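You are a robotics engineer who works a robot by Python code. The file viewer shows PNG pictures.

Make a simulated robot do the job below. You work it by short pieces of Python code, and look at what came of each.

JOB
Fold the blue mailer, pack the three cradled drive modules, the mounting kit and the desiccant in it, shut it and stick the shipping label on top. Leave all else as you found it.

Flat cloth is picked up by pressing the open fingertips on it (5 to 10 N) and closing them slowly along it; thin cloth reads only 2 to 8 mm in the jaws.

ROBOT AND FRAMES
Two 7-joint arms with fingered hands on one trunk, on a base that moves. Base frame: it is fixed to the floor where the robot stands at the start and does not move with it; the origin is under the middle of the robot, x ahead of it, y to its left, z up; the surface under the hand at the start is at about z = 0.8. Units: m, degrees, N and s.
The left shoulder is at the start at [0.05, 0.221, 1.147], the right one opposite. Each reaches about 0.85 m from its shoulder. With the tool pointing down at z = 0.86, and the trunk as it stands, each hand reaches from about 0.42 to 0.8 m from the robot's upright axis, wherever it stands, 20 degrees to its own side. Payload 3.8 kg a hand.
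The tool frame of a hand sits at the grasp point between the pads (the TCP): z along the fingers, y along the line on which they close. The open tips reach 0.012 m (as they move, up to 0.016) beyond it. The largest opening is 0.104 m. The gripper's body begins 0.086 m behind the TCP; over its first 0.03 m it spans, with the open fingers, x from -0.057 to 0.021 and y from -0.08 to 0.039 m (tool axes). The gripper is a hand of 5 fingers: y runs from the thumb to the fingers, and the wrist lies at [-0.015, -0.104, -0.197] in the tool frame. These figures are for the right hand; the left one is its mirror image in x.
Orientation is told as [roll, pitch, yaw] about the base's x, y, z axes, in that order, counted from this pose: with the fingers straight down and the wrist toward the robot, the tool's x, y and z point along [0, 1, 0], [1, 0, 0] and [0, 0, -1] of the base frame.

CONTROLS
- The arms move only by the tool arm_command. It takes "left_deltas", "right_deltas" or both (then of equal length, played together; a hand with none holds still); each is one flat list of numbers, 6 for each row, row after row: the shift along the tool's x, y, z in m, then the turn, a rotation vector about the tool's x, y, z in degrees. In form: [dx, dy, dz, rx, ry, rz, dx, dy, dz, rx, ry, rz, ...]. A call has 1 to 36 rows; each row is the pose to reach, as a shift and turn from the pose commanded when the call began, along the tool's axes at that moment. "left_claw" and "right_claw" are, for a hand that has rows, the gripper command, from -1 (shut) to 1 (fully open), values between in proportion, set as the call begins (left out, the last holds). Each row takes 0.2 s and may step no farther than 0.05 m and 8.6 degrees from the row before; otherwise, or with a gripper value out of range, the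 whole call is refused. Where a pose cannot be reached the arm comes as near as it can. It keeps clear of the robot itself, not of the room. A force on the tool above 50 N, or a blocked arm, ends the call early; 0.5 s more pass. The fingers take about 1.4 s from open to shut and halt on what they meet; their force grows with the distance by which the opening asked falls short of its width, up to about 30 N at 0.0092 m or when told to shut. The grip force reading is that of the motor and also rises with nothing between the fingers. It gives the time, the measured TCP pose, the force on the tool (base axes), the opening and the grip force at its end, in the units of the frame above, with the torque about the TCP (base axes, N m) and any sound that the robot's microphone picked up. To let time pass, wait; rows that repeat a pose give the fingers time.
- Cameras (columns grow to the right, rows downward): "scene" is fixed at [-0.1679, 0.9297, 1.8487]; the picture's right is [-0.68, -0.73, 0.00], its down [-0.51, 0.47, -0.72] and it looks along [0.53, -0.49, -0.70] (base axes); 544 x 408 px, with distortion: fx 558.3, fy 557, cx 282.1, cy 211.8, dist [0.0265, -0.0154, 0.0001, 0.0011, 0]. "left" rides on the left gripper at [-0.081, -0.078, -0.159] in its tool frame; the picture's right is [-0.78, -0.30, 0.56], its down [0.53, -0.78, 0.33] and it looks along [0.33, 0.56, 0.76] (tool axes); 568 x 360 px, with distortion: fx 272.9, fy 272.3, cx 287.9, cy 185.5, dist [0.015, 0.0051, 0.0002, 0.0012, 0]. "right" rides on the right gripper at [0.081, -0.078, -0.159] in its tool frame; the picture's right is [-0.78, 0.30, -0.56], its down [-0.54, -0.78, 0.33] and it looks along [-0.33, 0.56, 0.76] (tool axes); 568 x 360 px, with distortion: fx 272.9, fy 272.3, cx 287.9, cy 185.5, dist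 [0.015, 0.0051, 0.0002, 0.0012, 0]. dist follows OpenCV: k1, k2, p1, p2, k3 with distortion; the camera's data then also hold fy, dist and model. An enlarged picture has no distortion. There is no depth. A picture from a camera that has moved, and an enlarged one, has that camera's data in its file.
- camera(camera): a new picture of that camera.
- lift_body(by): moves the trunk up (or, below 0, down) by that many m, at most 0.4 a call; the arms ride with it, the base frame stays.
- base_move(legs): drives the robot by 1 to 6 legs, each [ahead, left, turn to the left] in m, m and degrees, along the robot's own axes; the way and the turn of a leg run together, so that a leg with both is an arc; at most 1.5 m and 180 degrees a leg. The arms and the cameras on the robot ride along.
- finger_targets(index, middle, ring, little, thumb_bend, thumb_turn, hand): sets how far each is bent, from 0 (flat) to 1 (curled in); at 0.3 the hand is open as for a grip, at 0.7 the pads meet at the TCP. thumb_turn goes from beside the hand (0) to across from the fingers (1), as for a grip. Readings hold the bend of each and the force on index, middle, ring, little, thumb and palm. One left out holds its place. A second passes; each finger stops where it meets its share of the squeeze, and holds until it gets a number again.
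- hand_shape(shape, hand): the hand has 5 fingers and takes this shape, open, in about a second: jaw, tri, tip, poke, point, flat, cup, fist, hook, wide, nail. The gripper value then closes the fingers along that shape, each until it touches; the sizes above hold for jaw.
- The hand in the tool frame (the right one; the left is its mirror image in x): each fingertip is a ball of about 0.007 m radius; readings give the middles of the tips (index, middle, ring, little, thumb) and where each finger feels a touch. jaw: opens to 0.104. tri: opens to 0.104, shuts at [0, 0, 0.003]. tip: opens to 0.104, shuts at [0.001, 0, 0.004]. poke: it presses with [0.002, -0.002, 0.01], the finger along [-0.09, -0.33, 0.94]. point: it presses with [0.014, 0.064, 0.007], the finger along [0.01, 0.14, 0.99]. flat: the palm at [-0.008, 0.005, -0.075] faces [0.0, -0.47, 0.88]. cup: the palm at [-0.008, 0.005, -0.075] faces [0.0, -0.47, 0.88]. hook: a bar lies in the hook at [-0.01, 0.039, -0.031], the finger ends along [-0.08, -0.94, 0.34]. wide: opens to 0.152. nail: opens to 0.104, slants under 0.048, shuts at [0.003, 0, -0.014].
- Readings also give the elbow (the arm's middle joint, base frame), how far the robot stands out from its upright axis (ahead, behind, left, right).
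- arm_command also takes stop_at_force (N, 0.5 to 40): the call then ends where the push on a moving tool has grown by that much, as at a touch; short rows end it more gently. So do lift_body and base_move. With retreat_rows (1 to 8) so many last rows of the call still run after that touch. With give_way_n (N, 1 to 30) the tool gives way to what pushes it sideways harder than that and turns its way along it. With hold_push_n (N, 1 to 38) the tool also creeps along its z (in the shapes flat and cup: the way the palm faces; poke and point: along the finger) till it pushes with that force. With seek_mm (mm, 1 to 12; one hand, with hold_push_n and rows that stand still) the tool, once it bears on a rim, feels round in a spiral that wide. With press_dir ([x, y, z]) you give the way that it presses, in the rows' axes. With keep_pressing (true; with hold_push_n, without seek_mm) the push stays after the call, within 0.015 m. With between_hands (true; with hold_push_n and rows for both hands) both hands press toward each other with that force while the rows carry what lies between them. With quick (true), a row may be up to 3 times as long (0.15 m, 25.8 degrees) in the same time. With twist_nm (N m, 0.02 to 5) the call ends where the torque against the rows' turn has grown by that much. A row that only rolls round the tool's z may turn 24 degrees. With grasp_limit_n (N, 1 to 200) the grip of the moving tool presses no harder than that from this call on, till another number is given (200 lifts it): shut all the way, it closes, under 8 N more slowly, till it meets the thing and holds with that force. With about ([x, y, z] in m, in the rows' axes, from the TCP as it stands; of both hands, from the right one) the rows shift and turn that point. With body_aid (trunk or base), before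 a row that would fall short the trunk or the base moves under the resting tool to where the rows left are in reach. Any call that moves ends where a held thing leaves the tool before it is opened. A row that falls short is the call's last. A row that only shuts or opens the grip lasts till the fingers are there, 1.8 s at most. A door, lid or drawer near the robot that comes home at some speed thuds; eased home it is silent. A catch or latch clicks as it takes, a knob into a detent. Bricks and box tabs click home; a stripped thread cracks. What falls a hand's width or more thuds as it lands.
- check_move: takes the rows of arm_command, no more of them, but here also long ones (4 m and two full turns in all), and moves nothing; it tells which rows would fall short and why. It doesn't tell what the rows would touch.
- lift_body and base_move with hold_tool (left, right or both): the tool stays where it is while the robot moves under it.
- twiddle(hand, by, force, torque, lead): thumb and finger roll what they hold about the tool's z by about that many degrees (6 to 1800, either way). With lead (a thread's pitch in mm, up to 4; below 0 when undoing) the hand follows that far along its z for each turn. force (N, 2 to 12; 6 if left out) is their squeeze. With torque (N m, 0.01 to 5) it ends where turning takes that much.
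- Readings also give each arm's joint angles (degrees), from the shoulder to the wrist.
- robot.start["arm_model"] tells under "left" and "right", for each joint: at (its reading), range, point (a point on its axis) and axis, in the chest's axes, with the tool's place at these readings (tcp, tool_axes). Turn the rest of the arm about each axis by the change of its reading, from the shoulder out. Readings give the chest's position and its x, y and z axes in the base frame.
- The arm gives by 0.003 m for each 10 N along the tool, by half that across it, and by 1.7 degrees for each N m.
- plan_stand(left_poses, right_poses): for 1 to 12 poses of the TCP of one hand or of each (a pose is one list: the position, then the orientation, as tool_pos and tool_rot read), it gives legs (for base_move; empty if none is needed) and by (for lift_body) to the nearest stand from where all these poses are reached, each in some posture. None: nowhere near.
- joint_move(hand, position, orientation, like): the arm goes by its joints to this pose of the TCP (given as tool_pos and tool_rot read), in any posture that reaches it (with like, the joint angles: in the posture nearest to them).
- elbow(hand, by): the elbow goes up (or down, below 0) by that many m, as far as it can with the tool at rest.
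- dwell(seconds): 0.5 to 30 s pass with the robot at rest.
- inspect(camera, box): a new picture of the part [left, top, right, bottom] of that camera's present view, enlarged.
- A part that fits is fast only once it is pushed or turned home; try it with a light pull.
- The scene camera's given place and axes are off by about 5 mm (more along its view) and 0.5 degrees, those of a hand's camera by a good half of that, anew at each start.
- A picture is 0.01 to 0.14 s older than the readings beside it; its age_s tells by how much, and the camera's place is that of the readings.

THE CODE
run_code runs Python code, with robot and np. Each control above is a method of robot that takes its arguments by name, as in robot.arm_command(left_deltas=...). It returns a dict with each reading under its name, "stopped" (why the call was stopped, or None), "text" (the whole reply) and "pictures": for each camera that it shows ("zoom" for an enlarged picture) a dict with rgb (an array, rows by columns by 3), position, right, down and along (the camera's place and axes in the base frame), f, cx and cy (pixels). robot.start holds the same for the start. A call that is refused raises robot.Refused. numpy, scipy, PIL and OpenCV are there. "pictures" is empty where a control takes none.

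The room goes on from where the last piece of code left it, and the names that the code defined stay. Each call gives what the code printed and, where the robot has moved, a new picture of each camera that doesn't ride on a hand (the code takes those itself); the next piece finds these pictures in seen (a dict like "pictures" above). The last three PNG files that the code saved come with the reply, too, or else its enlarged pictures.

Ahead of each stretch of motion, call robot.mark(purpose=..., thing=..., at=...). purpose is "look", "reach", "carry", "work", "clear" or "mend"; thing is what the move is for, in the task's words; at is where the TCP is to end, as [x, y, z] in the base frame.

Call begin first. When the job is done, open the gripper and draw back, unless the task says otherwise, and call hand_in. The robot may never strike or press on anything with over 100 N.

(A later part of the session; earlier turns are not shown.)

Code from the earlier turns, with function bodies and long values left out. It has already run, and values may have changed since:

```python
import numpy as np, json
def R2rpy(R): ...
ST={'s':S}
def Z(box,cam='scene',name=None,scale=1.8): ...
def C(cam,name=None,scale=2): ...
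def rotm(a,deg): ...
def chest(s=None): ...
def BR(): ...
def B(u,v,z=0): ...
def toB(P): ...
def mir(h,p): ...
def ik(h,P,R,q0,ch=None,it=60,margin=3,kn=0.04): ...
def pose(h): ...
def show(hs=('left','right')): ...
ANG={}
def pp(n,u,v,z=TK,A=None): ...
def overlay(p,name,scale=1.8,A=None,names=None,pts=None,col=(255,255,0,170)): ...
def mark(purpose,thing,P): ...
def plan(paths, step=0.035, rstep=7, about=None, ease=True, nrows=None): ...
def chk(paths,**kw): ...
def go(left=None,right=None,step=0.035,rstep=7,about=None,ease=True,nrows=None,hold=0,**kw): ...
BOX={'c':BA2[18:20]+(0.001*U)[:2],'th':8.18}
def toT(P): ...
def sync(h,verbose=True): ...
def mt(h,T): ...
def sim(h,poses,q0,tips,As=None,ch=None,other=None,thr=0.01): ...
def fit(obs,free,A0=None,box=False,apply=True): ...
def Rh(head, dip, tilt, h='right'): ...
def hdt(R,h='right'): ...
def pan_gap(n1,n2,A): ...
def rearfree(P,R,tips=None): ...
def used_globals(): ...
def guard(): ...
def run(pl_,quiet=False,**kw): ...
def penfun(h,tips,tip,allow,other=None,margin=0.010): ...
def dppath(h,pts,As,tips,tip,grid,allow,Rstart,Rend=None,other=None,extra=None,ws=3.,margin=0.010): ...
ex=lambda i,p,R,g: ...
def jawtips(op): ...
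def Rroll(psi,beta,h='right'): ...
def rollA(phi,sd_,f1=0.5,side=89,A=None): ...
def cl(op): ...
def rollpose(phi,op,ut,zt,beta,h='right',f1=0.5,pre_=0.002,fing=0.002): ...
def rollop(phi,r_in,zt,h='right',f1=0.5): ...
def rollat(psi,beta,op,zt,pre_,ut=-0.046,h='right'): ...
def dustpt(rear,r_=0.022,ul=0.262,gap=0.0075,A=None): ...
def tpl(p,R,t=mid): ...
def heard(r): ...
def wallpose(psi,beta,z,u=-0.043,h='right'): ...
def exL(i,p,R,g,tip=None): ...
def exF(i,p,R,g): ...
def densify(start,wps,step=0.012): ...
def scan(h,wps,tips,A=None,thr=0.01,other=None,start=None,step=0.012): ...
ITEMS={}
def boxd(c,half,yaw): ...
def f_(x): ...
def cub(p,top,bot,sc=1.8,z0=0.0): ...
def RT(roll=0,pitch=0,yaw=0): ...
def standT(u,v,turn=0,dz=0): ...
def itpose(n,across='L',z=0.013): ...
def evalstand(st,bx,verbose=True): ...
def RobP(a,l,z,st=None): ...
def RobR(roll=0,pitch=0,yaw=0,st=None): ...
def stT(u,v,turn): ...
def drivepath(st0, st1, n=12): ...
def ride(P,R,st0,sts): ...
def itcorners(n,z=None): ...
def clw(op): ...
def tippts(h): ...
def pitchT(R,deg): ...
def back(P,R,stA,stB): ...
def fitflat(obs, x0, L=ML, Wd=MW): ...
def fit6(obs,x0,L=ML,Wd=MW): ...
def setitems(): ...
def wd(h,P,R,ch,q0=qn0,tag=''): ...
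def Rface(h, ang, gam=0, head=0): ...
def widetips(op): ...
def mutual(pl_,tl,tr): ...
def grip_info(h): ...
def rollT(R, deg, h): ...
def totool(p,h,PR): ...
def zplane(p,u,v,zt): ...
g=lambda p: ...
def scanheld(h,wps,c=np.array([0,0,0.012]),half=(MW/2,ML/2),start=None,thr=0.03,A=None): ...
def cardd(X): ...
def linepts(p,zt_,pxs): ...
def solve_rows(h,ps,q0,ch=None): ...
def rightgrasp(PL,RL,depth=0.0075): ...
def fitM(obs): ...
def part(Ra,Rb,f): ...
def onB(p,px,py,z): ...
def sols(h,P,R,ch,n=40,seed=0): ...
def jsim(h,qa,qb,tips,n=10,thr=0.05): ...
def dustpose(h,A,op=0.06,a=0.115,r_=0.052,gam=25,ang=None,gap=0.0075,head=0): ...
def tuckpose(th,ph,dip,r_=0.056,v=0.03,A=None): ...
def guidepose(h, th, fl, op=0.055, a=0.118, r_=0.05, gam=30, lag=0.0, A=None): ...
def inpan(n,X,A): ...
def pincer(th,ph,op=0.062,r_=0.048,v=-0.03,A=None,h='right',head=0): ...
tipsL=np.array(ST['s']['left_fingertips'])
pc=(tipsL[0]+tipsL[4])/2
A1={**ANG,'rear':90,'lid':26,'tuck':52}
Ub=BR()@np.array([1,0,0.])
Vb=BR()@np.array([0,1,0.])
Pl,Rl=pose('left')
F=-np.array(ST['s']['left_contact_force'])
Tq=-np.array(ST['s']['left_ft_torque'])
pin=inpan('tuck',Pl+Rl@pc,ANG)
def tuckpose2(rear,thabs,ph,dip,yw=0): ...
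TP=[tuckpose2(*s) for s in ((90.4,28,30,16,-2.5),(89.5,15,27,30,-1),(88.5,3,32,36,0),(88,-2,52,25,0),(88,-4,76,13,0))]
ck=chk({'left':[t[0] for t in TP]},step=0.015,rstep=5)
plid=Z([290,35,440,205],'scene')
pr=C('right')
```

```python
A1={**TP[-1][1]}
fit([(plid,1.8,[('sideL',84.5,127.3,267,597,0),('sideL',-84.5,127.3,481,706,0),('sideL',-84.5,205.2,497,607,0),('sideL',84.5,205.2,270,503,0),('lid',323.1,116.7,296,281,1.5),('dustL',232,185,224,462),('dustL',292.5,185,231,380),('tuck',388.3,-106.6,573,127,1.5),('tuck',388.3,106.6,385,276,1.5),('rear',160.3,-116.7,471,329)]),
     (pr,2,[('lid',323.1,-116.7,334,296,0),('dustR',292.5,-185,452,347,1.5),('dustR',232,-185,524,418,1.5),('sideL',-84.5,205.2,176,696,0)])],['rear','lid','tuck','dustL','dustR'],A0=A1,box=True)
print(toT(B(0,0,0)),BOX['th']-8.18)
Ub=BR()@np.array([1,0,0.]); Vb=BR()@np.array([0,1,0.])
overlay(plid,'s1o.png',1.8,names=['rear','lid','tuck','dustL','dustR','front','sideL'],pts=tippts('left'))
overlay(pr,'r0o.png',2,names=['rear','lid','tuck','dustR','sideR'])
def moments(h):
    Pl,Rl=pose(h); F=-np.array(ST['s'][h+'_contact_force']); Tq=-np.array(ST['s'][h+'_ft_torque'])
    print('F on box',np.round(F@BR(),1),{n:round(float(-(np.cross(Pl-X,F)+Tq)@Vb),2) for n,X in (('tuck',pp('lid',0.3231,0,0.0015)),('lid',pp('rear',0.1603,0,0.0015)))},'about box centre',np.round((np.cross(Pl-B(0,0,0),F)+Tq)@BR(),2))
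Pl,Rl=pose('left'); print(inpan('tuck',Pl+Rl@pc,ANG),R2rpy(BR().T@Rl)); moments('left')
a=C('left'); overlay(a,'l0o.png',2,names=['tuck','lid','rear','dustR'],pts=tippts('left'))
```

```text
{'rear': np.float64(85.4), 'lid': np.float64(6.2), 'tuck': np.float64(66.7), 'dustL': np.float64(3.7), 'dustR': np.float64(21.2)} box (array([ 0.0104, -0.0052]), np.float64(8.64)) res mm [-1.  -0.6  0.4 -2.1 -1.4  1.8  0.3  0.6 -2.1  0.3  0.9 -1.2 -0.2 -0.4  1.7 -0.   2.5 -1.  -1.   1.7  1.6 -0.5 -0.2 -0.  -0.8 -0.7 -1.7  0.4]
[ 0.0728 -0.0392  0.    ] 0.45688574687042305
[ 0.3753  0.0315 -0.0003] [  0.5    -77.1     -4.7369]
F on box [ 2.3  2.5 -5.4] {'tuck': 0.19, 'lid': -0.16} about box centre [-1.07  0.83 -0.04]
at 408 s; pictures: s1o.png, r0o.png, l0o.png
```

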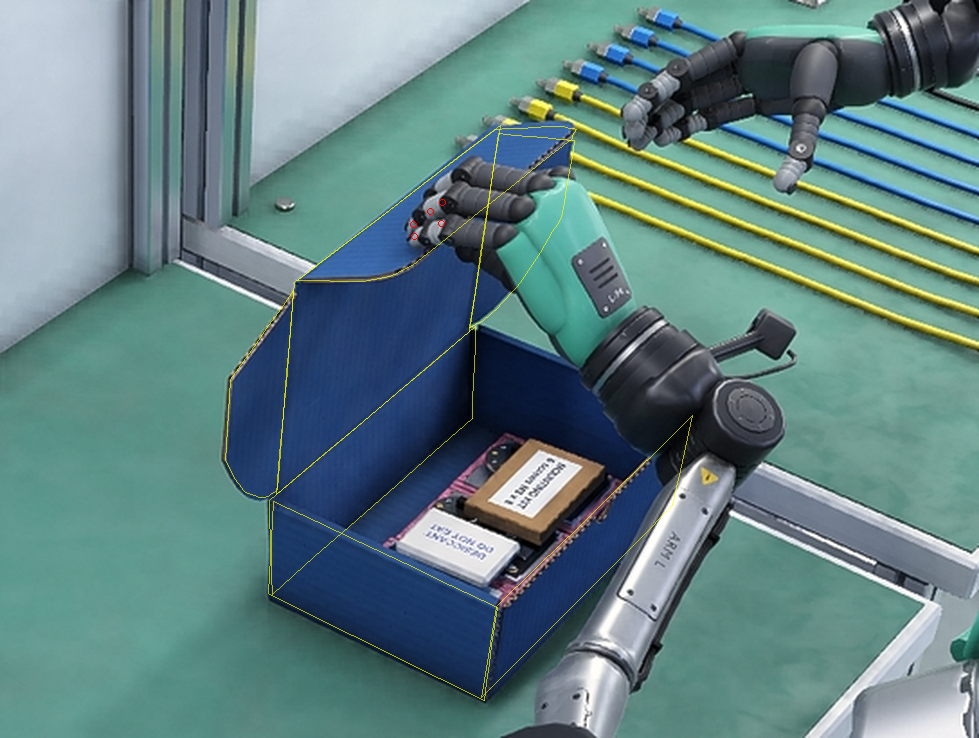

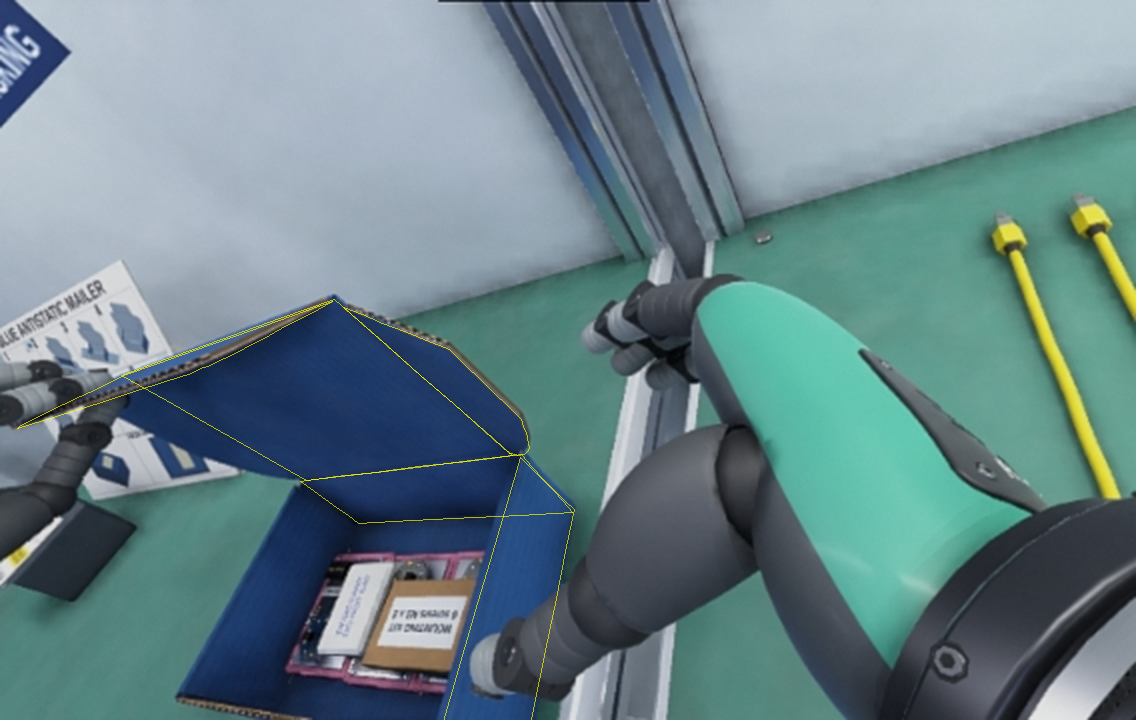

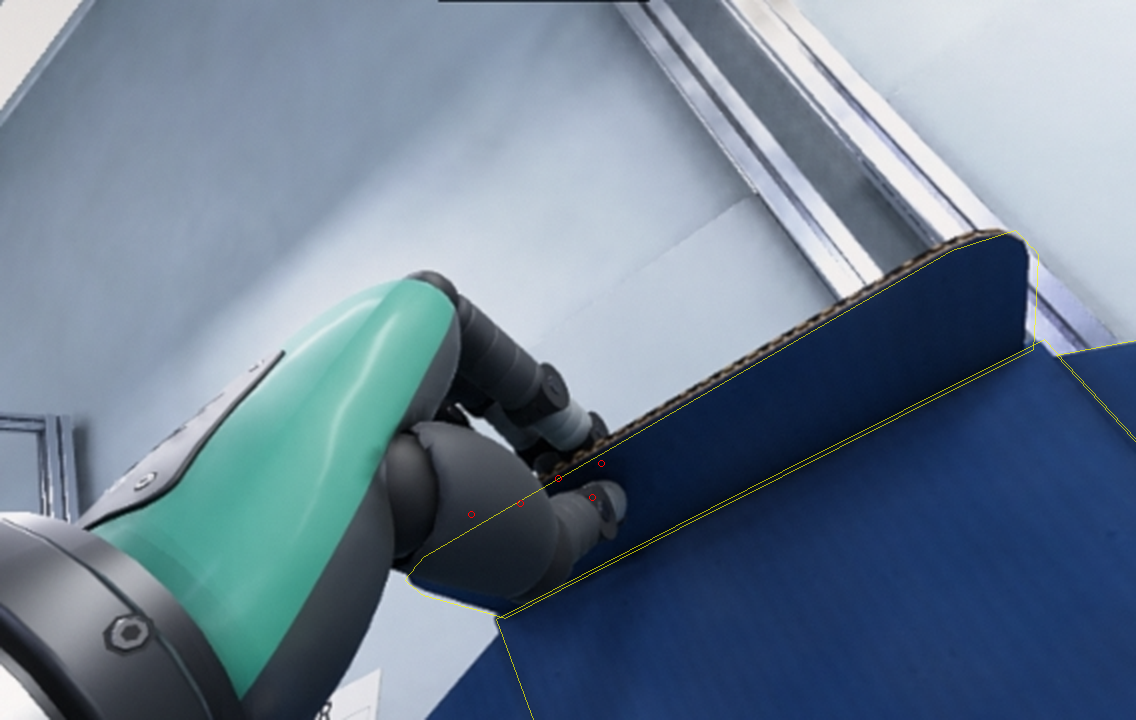

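```python
pin=inpan('tuck',Pl+Rl@pc,ANG); pin[1]-=0.002; pin[2]=0.003
TP=[tuckpose2(*s) for s in ((85.6,3,72,10,-2.5),(86,4,85,4,-1),(86,4,100,1,0))]
print([np.round(toB(t[0][0]),3) for t in TP],toB(Pl))
sync('left',False); ck=chk({'left':[t[0] for t in TP]},step=0.012,rstep=4)
sim('left',[t[0] for t in TP],ST['s']['left_joint angles'],jawtips(0.003),As=[t[1] for t in TP],thr=0.03)
if 'every row' in ck['text']:
    r=go(left=[t[0] for t in TP],step=0.012,rstep=4,quiet=True); print(heard(r)); grip_info('left'); show('left')
plid=Z([290,35,440,205],'scene'); overlay(plid,'s1o.png',1.8,A=TP[-1][1],names=['rear','lid','tuck','dustL','dustR','front','sideL'],pts=tippts('left'))
pr=C('right'); overlay(pr,'r0o.png',2,A=TP[-1][1],names=['rear','lid','tuck','dustR'])
```

```text
[array([0.029, 0.03 , 0.259]), array([0.023, 0.03 , 0.246]), array([0.025, 0.03 , 0.232])] [0.0361 0.0316 0.268 ]
CHECK 5 every row is in reach
left fingertips at the last pose, as now bent (base frame): [[0.623, -0.099, 1.035], [0.618, -0.083, 1.036], [0.614, -0.066, 1.034], [0.6, -0.054, 1.036], [0.62, -0.094, 1.023]]
    0 q[ 58  27 -73 104 -61 -77  91] e0.000/0 w[-0.18  0.05  0.19] left tuck:thumbtip -3
    1 q[ 56  25 -75  99 -71 -79  96] e0.000/0 w[-0.18  0.05  0.16] left tuck:thumbtip -3
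    2 q[ 55  24 -75  94 -76 -80 100] e0.000/0 w[-0.17  0.04  0.13] left tuck:thumbtip -3
  off target left [-0.0007  0.0017  0.0052]
[]
left clock 409.0 T [ 0.0965 -0.0078  0.2375] F [-1.6, 4.2, 5.9] op 0.0003 gf 21.9 ff [13.4, 5.6, 4.7, 0.1, 17.7, 0.1] 
   tips [[-0.0058, 0.0013, 0.0043], [0.01, 0.0027, 0.0008], [0.0276, 0.0026, -0.0002], [0.0423, 0.0038, -0.0129], [0.0008, -0.0107, 0.002]] 
   touch [[-0.0064, -0.0022, 0.0055], [0.0101, -0.0025, 0.0025], [0.0269, -0.0032, 0.0005], None, [-0.0003, -0.0059, 0.0011]]
left tcpB [0.024  0.0312 0.2375] rpyB [-15.6 -89.   15.8] F [-1.   4.4  5.9] open 0.0003 ff [13.4, 5.6, 4.7, 0.1, 17.7, 0.1] q [ 57.  24. -78.  95. -74. -82. 100.]
    idx [0.0283 0.0254 0.2388] mid [0.0248 0.0412 0.2401] thumb [0.0258 0.032  0.2268]
at 409 s; pictures: scene, s1o.png, r0o.png
```

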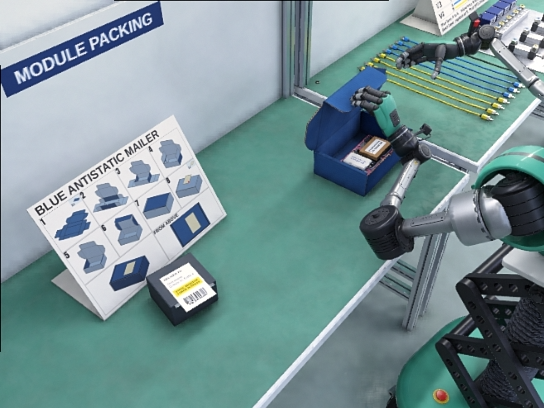

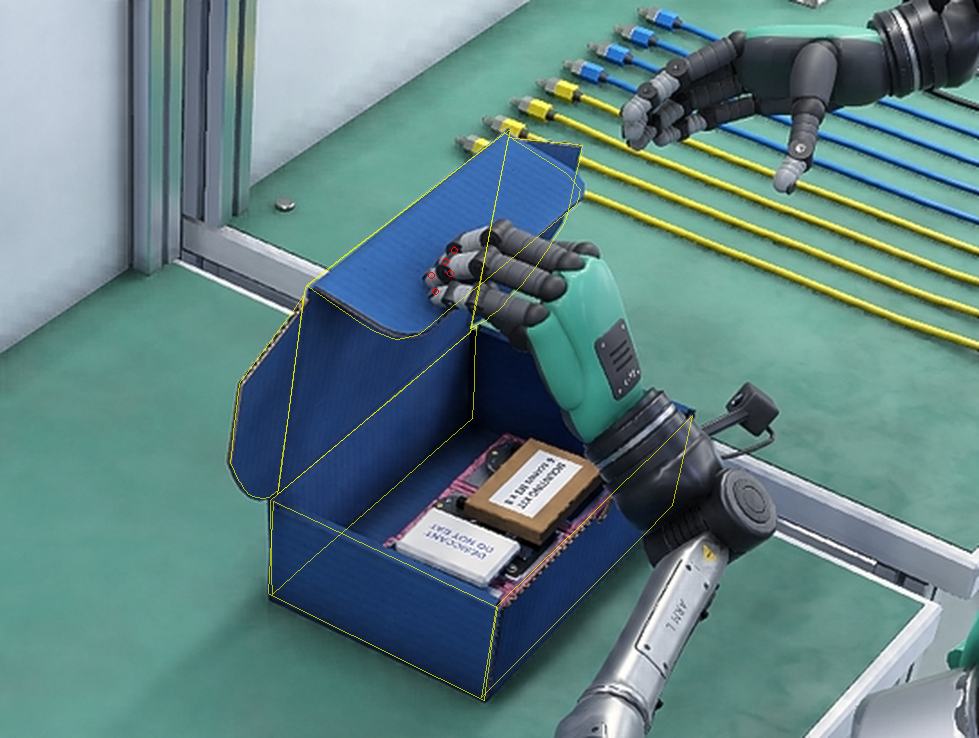

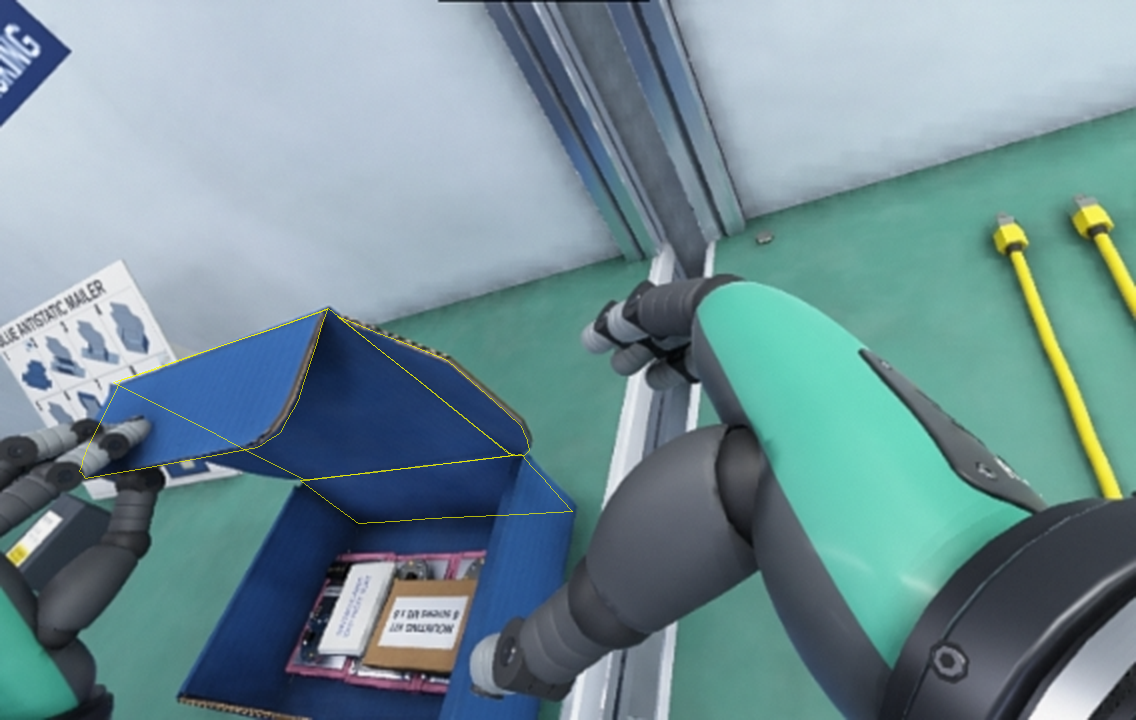

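```python
ANG.update(TP[-1][1]); pin[1]+=0.0022
TP=[tuckpose2(*s) for s in ((86,3.5,112,0,0),(86,3,125,-1,0))]
print([np.round(toB(t[0][0]),3) for t in TP])
sim('left',[t[0] for t in TP],ST['s']['left_joint angles'],jawtips(0.003),As=[t[1] for t in TP],thr=0.03)
sync('left',False)
r=go(left=[t[0] for t in TP],nrows=4,grasp_limit_n=10,quiet=True); print(heard(r)); grip_info('left'); show('left'); ANG.update(TP[-1][1]); moments('left')
plid=Z([290,35,440,205],'scene'); overlay(plid,'s1o.png',1.8,names=['rear','lid','tuck','dustL','dustR','front','sideL'],pts=tippts('left'))
pr=Z([0,130,320,360],'right'); overlay(pr,'r0o.png',1.8,names=['rear','lid','tuck','dustR'])
```

```text
[array([0.03 , 0.032, 0.223]), array([0.037, 0.032, 0.213])]
    0 q[ 56  23 -77  92 -77 -81 102] e0.000/0 w[-0.17  0.05  0.12] left tuck:thumbtip -3
    1 q[ 55  22 -77  88 -80 -81 105] e0.000/0 w[-0.16  0.05  0.11] left front:wrist 16; tuck:thumbtip -4
  off target left [-0.0029 -0.0011  0.0064]
[]
left clock 410.5 T [ 0.1071 -0.0083  0.2196] F [-2.9, -0.7, 9.7] op 0.0016 gf 10.2 ff [10.1, 5.7, 2.9, 0.0, 9.3, 0.1] 
   tips [[-0.0062, 0.0036, 0.0048], [0.0102, 0.0051, 0.0034], [0.0263, 0.0027, 0.0003], [0.0418, 0.0015, -0.0118], [-0.0004, -0.0133, 0.0023]] 
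   touch [[-0.0061, 0.001, 0.0073], [0.014, 0.0019, 0.0093], [0.0285, -0.0002, 0.0041], None, [-0.0009, -0.0118, -0.0106]]
left tcpB [0.0345 0.0306 0.2196] rpyB [ 179.   -88.2 -179.2] F [-3.  -0.3  9.7] open 0.0016 ff [10.1, 5.7, 2.9, 0.0, 9.3, 0.1] q [ 58.  23. -80.  89. -77. -83. 106.]
    idx [0.0392 0.0244 0.2233] mid [0.0378 0.0408 0.2248] thumb [0.0373 0.0302 0.2064]
F on box [ 3.   0.3 -9.7] {'tuck': 0.18, 'lid': -0.22} about box centre [-0.51  1.31 -0.12]
at 411 s; pictures: scene, s1o.png, r0o.png
```

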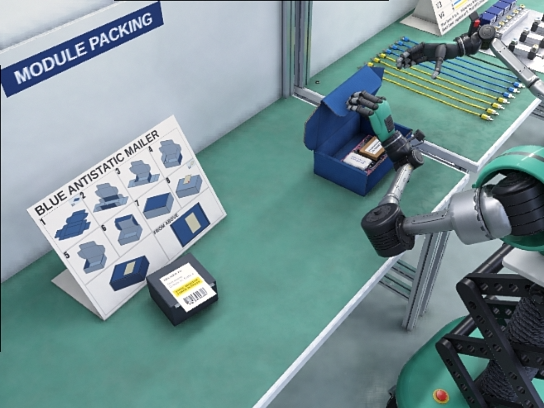

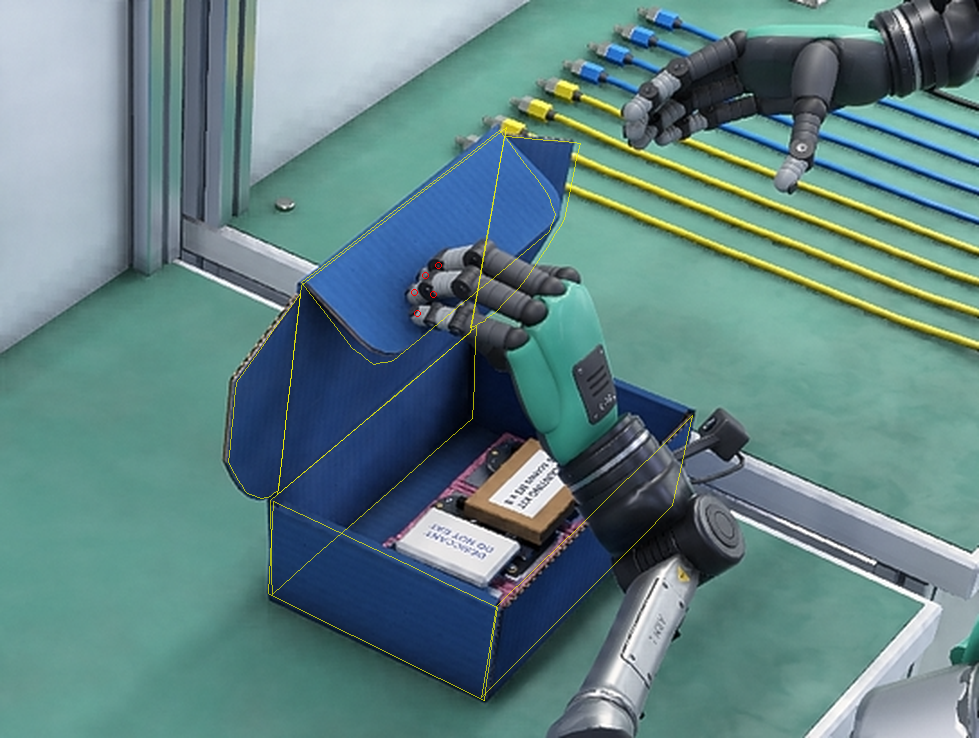

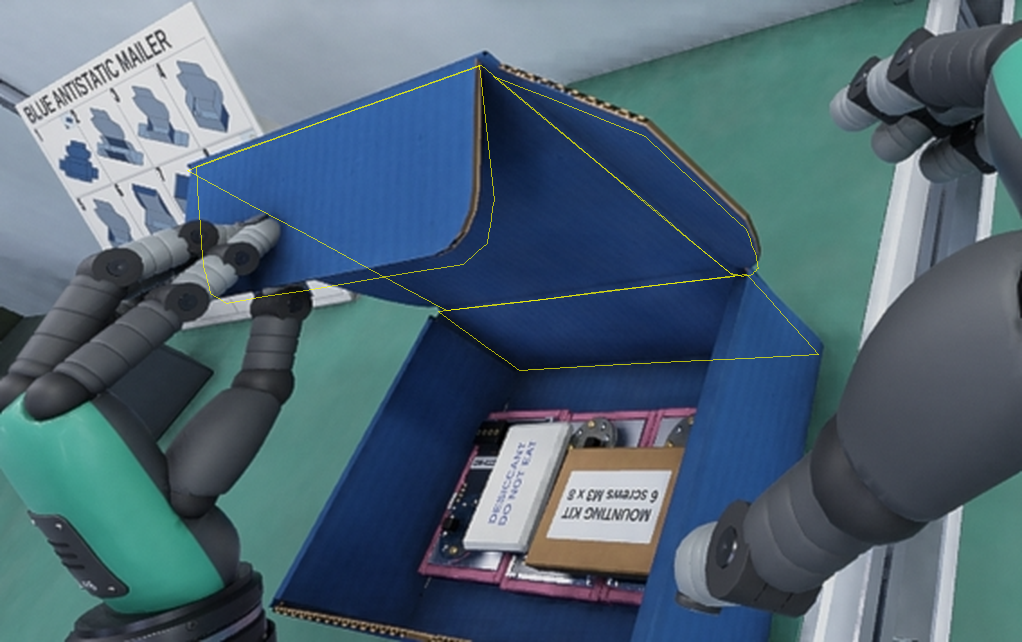

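```python
sync('left',False); Pl,Rl=pose('left')
mark('clear','tuck flap of the mailer',B(-0.04,0.06,0.235))
r=go(left=[(B(0.027,0.031,0.226),Rl),(B(0.016,0.031,0.236),Rl)],nrows=4,left_claw=cl(0.06),grasp_limit_n=200,quiet=True); print(heard(r)); grip_info('left')
plid=Z([290,35,440,205],'scene'); A1={**ANG,'tuck':80,'lid':12}; overlay(plid,'s1o.png',1.8,A=A1,names=['rear','lid','tuck','dustL','dustR','front','sideL'],pts=tippts('left'))
pr=Z([0,130,320,360],'right','r0.png')
```

```text
[]
left clock 412.4 T [ 0.09   -0.0094  0.2356] F [0.0, 0.3, -0.3] op 0.061 gf 0.0 ff [0.0, 0.1, 0.0, 0.1, 0.0, 0.0] 
   tips [[-0.0063, 0.0369, 0.0038], [0.0115, 0.0373, 0.0035], [0.028, 0.0385, 0.0007], [0.0422, 0.0391, -0.012], [-0.0003, -0.0385, 0.0031]] 
   touch None
at 412 s; pictures: scene, s1o.png, r0.png
```

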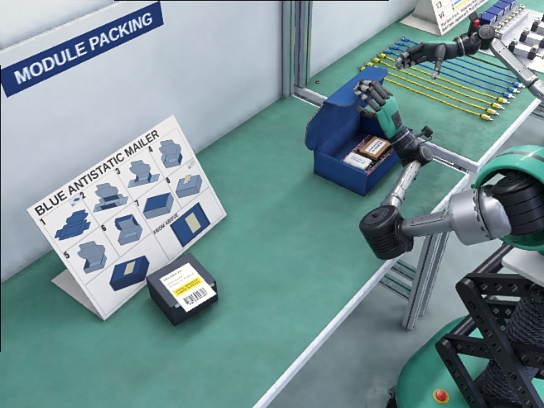

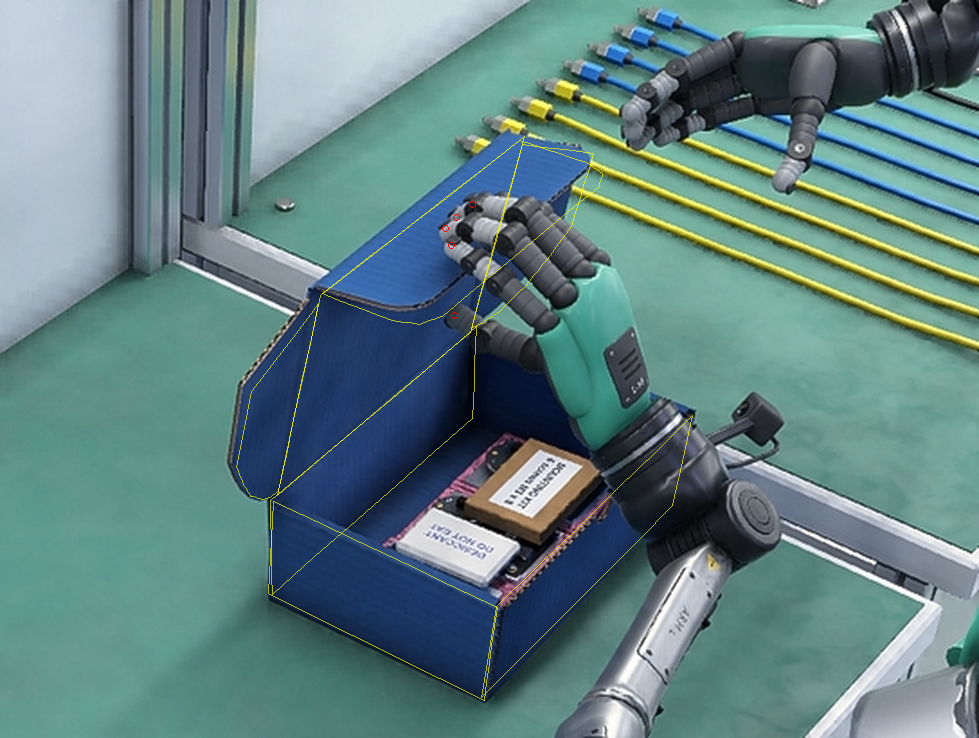

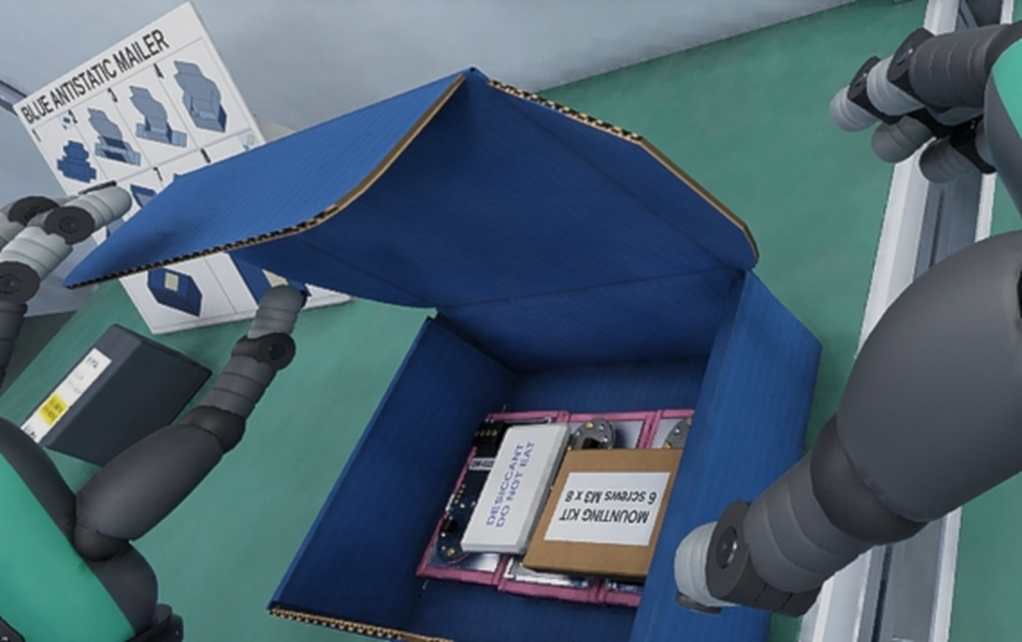

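```python
fit([(plid,1.8,[('lid',323.1,116.7,309,289,1.5),('dustL',232,185,229,462),('dustL',292.5,185,241,386),('tuck',388.3,-106.6,590,155,1.5),('tuck',388.3,106.6,408,307,1.5)]),
     (pr,1.8,[('lid',323.1,-116.7,473,69,0),('dustR',292.5,-185,641,139,1.5),('dustR',232,-185,749,231,1.5),('tuck',394.4,-91.5,305,225,1.5),('tuck',373.2,-112.7,367,183,1.5),('rear',160.3,116.7,437,311)])],['rear','lid','tuck','dustL','dustR'],A0={**ANG,'tuck':77,'lid':10})
for n in ('m1','m2','m3','kit','des'): ITEMS.pop(n,None)
def flap_pose(h,fl,thabs=None,head=0,gam=25,op=0.06,a=0.118,r_=0.052,gap=0.007,A=None,rear=None):
    n='dustR' if h=='right' else 'dustL'; s=-1 if h=='right' else 1
    A={**(A or ANG),n:fl}
    if rear is not None: A['rear']=rear
    if thabs is not None: A['lid']=thabs+90-A['rear']
    t=A['lid']+A['rear']-90; X=pp(n,0.1603+a,s*(0.1167+r_),-gap,A)
    R=rotm(Vb,-t)@rotm(Ub,s*gam)@rotm([0,0,1],s*head)@Rface(h,0,0)
    return (X-R@mir(h,jawtips(op)[4]),R),A
ch=chest()
for h in ('left','right'):
    f0=ANG['dustL' if h=='left' else 'dustR']
    S_=[flap_pose(h,f0,head=22,gap=0.018),flap_pose(h,f0+12,head=22),flap_pose(h,50,head=15),flap_pose(h,80,head=5),flap_pose(h,108,head=-5,r_=0.05)]
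    print(h,[np.round(BR().T@s[0][1][:,2],2) for s in S_[:1]])
    q=wd(h,*S_[0][0],ch,[50,30,-15,75,80,-60,20])
    sim(h,[s[0] for s in S_],q,jawtips(0.06),As=[s[1] for s in S_],thr=0.015)
    (P,R),A=S_[-1]; print([np.round(inpan('lid',P+R@t,A),3) for t in mt(h,jawtips(0.06))])
```

```text
{'rear': np.float64(88.5), 'lid': np.float64(5.5), 'tuck': np.float64(79.5), 'dustL': np.float64(1.2), 'dustR': np.float64(20.0)} box  res mm [-0.8 -0.5  1.1  0.5 -0.7 -1.3  2.   2.1  0.5  0.5  0.1 -0.8  0.4 -0.1 -1.3 -0.4 -3.7  1.8  2.8 -3.7  2.6  0.7]
left [array([ 0.4 , -0.84, -0.36])]
 left [ 32  29  -7  96  46 -35  55] 0.0 0.0 wd 0.459 elbowT [-0.27  0.38  0.12]
    0 q[ 32  30  -8  96  46 -35  55] e0.000/0 w[-0.05  0.32  0.24] left dustL:thumb -3
    1 q[ 28  31  -7 102  44 -36  58] e0.000/0 w[-0.07  0.32  0.24] left dustL:thumb -7
    2 q[ 27  35  -8 105  53 -38  56] e0.000/0 w[-0.08  0.33  0.25] left dustL:thumbtip -0
    3 q[ 32  37 -13 101  66 -42  49] e0.000/0 w[-0.06  0.32  0.26] left dustL:thumbtip 0
    4 q[ 41  35 -18  92  77 -49  40] e0.000/0 w[-0.03  0.3   0.26] left dustL:thumbtip 0
[array([ 0.28 ,  0.1  , -0.022]), array([ 0.265,  0.106, -0.023]), array([ 0.252,  0.117, -0.024]), array([ 0.245,  0.138, -0.025]), array([0.278, 0.109, 0.052])]
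right [array([ 0.4 ,  0.84, -0.36])]
 right [ 52  21 -12  66  81 -45  12] 0.0 0.0 wd 0.554 elbowT [-0.3  -0.31  0.17]
    0 q[ 52  22 -13  66  82 -45  12] e0.000/0 w[-0.06 -0.33  0.24] right dustR:thumb 3
    1 q[ 48  24 -13  74  81 -43  17] e0.000/0 w[-0.08 -0.32  0.24] right dustR:thumb -3
    2 q[ 50  25 -15  71  85 -50  15] e0.000/0 w[-0.08 -0.33  0.25] right dustR:thumbtip 0
    3 q[ 54  24 -18  67  89 -59  12] e0.000/0 w[-0.06 -0.32  0.26] right dustR:thumbtip -0
    4 q[ 63  20 -22  55  92 -67   8] e0.000/0 w[-0.03 -0.3   0.26] right dustR:thumbtip 0
[array([ 0.28 , -0.1  , -0.022]), array([ 0.265, -0.106, -0.023]), array([ 0.252, -0.117, -0.024]), array([ 0.245, -0.138, -0.025]), array([ 0.278, -0.109,  0.052])]
at 412 s; pictures: none, as the robot has not moved
```

```python
OPD=0.05
sync('left',False); sync('right',False); Pl,Rl=pose('left'); Pr,Rr=pose('right')
sL,_=flap_pose('left',ANG['dustL'],head=12,gap=0.02,op=OPD,r_=0.054); sR,_=flap_pose('right',ANG['dustR'],head=15,gap=0.02,op=OPD,r_=0.054)
wL=(sL[0]+Vb*0.05+Ub*0.003,sL[1]); wR=(sR[0]-Vb*0.045+Ub*0.012,sR[1])
Lw=[(B(-0.035,0.06,0.238),Rl),(B(-0.03,0.19,0.235),part(Rl,wL[1],0.45)),(B(0.04,0.245,0.21),part(Rl,wL[1],0.85)),wL,sL]
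Rw=[wR,sR]
scan('left',Lw,jawtips(0.06),thr=0.025); scan('right',Rw,jawtips(0.08),thr=0.025)
o=solve_rows('left',densify(pose('left'),Lw,0.03),ST['s']['left_joint angles']); 
for k in range(0,len(o),3): print(np.round(o[k][0]),round(o[k][1],3),np.round(toT(o[k][3][3]),2))
print(np.round(o[-1][0]))
chk({'left':Lw,'right':Rw},step=0.04,rstep=8);
```

```text
scan left 34 {'tuck': 'indextip 16 @1', 'dustL': 'thumb -2 @33'}
  scan right 14 {'dustR': 'thumbdist -2 @13'}
[ 55.  28. -80. 102. -77. -85.  97.] 0.0 [-0.2   0.34  0.17]
[ 50.  41. -76. 119. -70. -83. 101.] 0.0 [-0.23  0.4   0.17]
[ 47.  57. -69. 131. -54. -75. 114.] 0.0 [-0.26  0.47  0.21]
[ 46.  75. -62. 136. -37. -60. 133.] 0.0 [-0.3   0.52  0.28]
[ 48.  83. -58. 128. -25. -36. 148.] 0.0 [-0.32  0.53  0.31]
[ 59.  79. -63. 110.  -1.  -9. 140.] 0.0 [-0.3   0.53  0.31]
[  96.   64. -103.   88.   26.    3.  131.] 0.0 [-0.23  0.48  0.34]
[ 93.  62. -98.  89.  27.  -0. 129.]
CHECK 17 every row is in reach
left fingertips at the last pose, as now bent (base frame): [[0.734, 0.079, 1.015], [0.734, 0.087, 1.0], [0.733, 0.098, 0.986], [0.73, 0.114, 0.978], [0.663, 0.058, 0.998]]
right fingertips at the last pose, as now bent (base frame): [[0.793, -0.299, 1.021], [0.796, -0.305, 1.005], [0.799, -0.315, 0.992], [0.794, -0.339, 0.985], [0.672, -0.292, 0.994]]
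at 412 s; pictures: scene
```

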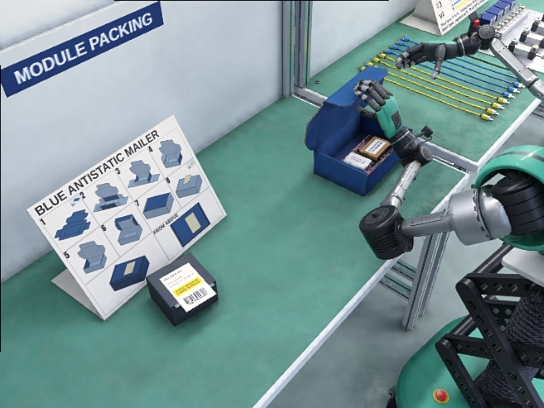

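```python
ch=chest()
wL=(sL[0]+Vb*0.06+Ub*0.0,sL[1])
qb,ep,er,pts=ik('left',*wL,[30,28,-5,92,55,-42,45],ch,it=60,kn=0.0); print(np.round(qb),ep)
for pw in (B(-0.04,0.06,0.24),B(-0.04,0.15,0.235),B(-0.035,0.21,0.23)):
    qa=solve_rows('left',densify(pose('left'),[(B(-0.03,0.04,0.238),Rl),(pw,Rl)],0.03),ST['s']['left_joint angles'])[-1][0]; print(np.round(qa))
    jsim('left',qa,qb,jawtips(0.06),n=8,thr=0.04)
```

```text
[ 35.  34.  -2.  86.  74. -46.  31.] 7.911508426514602e-09
[ 52.  32. -80. 110. -79. -87.  94.]
    0.0 T[0.03 0.02 0.24] w[-0.16  0.03  0.13] left tuck:middletip 38
    0.1 T[0.1  0.06 0.2 ] w[-0.12  0.05  0.16] left lid:indextip 20; tuck:index -9; dustL:middletip 22
    0.2 T[0.14 0.09 0.15] w[-0.08  0.07  0.18] left lid:index -4; tuck:palm 10; erL:thumbtip 35; sideL:thumbtip 30; spL:thumbtip 29; inL:thumbtip 31; dustL:index -8
    0.4 T[0.16 0.12 0.11] w[-0.04  0.1   0.2 ] left rear:thumbtip 29; lid:palm 10; erL:thumbdist 25; sideL:thumb 20; spL:thumb 21; inL:thumb 26; dustL:index -11
    0.5 T[0.17 0.13 0.08] w[-0.01  0.14  0.22] left rear:thumbtip 39; lid:palm 36; tuck:cam 32; erL:thumb 34; sideL:thumb 31; spL:thumb 33; inL:thumb 38; dustL:palm -13
    0.6 T[0.18 0.14 0.08] w[0.02 0.19 0.23] left tuck:cam 10; erL:thumbtip 40; sideL:thumbtip 37; dustL:palm -4
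    0.8 T[0.18 0.15 0.1 ] w[0.04 0.24 0.24] left dustL:thumbbase 14
    0.9 T[0.19 0.16 0.14] w[0.05 0.3  0.25] left dustL:thumbtip 7
    1.0 T[0.2  0.2  0.21] w[0.05 0.37 0.25] left 
[ 49.  49. -78. 119. -79. -86. 102.]
    0.0 T[0.03 0.11 0.23] w[-0.16  0.12  0.13] left 
    0.1 T[0.1  0.14 0.2 ] w[-0.12  0.13  0.15] left dustL:indextip 30
    0.2 T[0.14 0.17 0.16] w[-0.08  0.14  0.18] left dustL:index 5
    0.4 T[0.16 0.19 0.12] w[-0.05  0.16  0.2 ] left dustL:palm 9
    0.5 T[0.17 0.19 0.1 ] w[-0.01  0.18  0.22] left tuck:cam 37; dustL:palm 21
    0.6 T[0.18 0.18 0.09] w[0.01 0.22 0.24] left tuck:cam 36; dustL:palm 35
    0.8 T[0.18 0.18 0.11] w[0.03 0.26 0.25] left dustL:thumb 34
    0.9 T[0.19 0.18 0.15] w[0.05 0.31 0.26] left dustL:thumbtip 16
    1.0 T[0.2  0.2  0.21] w[0.05 0.37 0.25] left 
[ 47.  60. -77. 122. -79. -86. 111.]
    0.0 T[0.04 0.17 0.23] w[-0.16  0.18  0.12] left 
    0.1 T[0.1 0.2 0.2] w[-0.12  0.18  0.15] left 
    0.2 T[0.14 0.23 0.16] w[-0.08  0.18  0.17] left 
    0.4 T[0.16 0.24 0.13] w[-0.05  0.19  0.2 ] left 
    0.5 T[0.17 0.23 0.1 ] w[-0.02  0.21  0.22] left 
    0.6 T[0.18 0.22 0.1 ] w[0.01 0.24 0.24] left 
    0.8 T[0.18 0.2  0.11] w[0.03 0.28 0.25] left 
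    0.9 T[0.19 0.19 0.15] w[0.04 0.32 0.26] left dustL:thumbtip 25
    1.0 T[0.2  0.2  0.21] w[0.05 0.37 0.25] left
at 412 s; pictures: none, as the robot has not moved
```

```python
sL,_=flap_pose('left',ANG['dustL'],head=8,gap=0.022,op=OPD,r_=0.056); wL=(sL[0]+Vb*0.05+Ub*0.0,sL[1])
for dipm,zm in ((55,0.2),(70,0.17),(85,0.15)):
    Rm=Rh(0,dipm,0,'left')
    Lw=[(B(-0.035,0.05,0.235),Rh(0,8,0,'left')),(B(-0.03,0.17,zm+0.01),Rh(0,dipm*0.7,0,'left')),(B(0.03,0.255,zm),part(Rm,wL[1],0.1)),(B(0.09,0.255,zm*0.5+0.1),part(Rm,wL[1],0.6)),wL,sL]
    o=solve_rows('left',densify(pose('left'),Lw,0.03),ST['s']['left_joint angles']); print(dipm,[np.round(o[k][0]).astype(int).tolist() for k in (len(o)//3,2*len(o)//3,-1)],np.round(toT(o[-1][3][3]),2),len(plan({'left':Lw},0.04,8)['left']))
    scan('left',Lw,jawtips(0.06),thr=0.025)
```

```text
55 [[48, 63, -53, 135, -9, -74, 82], [53, 71, -46, 104, 53, -28, 68], [60, 55, -51, 85, 97, -21, 40]] [-0.23  0.46  0.25] 18
  scan left 35 {'tuck': 'indextip 11 @7', 'dustL': 'thumb 2 @34'}
70 [[47, 56, -54, 134, -9, -81, 76], [49, 67, -38, 106, 54, -41, 60], [52, 51, -38, 85, 90, -26, 40]] [-0.23  0.45  0.22] 19
  scan left 35 {'tuck': 'indextip 8 @7', 'dustL': 'thumb 2 @34'}
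85 [[47, 52, -51, 132, 0, -84, 71], [47, 60, -30, 100, 62, -52, 48], [46, 45, -26, 85, 82, -33, 39]] [-0.24  0.43  0.19] 21
  scan left 35 {'tuck': 'middletip 9 @6', 'dustL': 'thumb 2 @34'}
at 412 s; pictures: none, as the robot has not moved
```

```python
Rm=Rh(0,80,0,'left')
Lw=[(B(-0.04,0.05,0.235),Rh(0,8,0,'left')),(B(-0.045,0.17,0.17),Rh(0,56,0,'left')),(B(0.025,0.26,0.155),part(Rm,wL[1],0.1)),(B(0.09,0.255,0.18),part(Rm,wL[1],0.6)),wL,sL]
sR,_=flap_pose('right',ANG['dustR'],head=13,gap=0.024,op=OPD,r_=0.056); wR=(sR[0]-Vb*0.05+Ub*0.012,sR[1])
Rw=[wR,sR]
scan('left',Lw,jawtips(0.055),thr=0.025); scan('right',Rw,jawtips(0.05),thr=0.025)
mark('reach','dust flaps of the mailer',sL[0])
r=go(left=Lw,right=Rw,left_claw=cl(OPD),right_claw=clw(OPD),grasp_limit_n=6,step=0.04,rstep=8,quiet=True); print(heard(r)); show()
print(r['left_fingertips'],r['right_fingertips'],toT(np.array(r['left_elbow'])))
plid=Z([270,35,440,205],'scene'); overlay(plid,'s1o.png',1.8,names=['lid','tuck','dustL','dustR','sideL'],pts=tippts('left')+tippts('right'))
a=C('left'); overlay(a,'l0o.png',2,names=['tuck','lid','dustL'],pts=tippts('left'))
b=C('right'); overlay(b,'r0o.png',2,names=['tuck','lid','dustR'],pts=tippts('right'))
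```

```text
scan left 36 {'tuck': 'indextip 12 @1', 'dustL': 'thumb 4 @35'}
  scan right 14 {'dustR': 'thumb 11 @13'}
[]
left tcpB [0.1331 0.1804 0.2052] rpyB [-65.7  -7.6   7. ] F [-0.4  0.9  0.4] open 0.0498 ff [0.0, 0.0, 0.1, 0.0, 0.1, 0.0] q [ 49.  47. -32.  84.  86. -30.  39.]
    idx [0.1648 0.1779 0.213 ] mid [0.1658 0.1851 0.1973] thumb [0.1009 0.1736 0.1999]
right tcpB [ 0.1126 -0.1894  0.2037] rpyB [ 66.3  -9.1 -11.9] F [-0.5  0.9  1.5] open 0.0498 ff [0.0, 0.1, 0.1, 0.0, 0.1, 0.0] q [ 61.  20. -13.  52.  87. -56.   4.]
    idx [ 0.144  -0.1897  0.2122] mid [ 0.1447 -0.1977  0.1964] thumb [ 0.0817 -0.1804  0.1974]
[[-0.0059, 0.032, 0.0043], [0.0114, 0.0317, 0.0044], [0.0279, 0.0329, 0.0], [0.0415, 0.0341, -0.0122], [-0.0003, -0.0332, 0.003]] [[0.0057, 0.0317, 0.0043], [-0.012, 0.0316, 0.0036], [-0.0269, 0.0325, 0.0004], [-0.0432, 0.0349, -0.0125], [-0.0001, -0.0327, 0.0027]] [-0.2324  0.4329  0.2062]
at 417 s; pictures: scene, s1o.png, l0o.png, r0o.png
```

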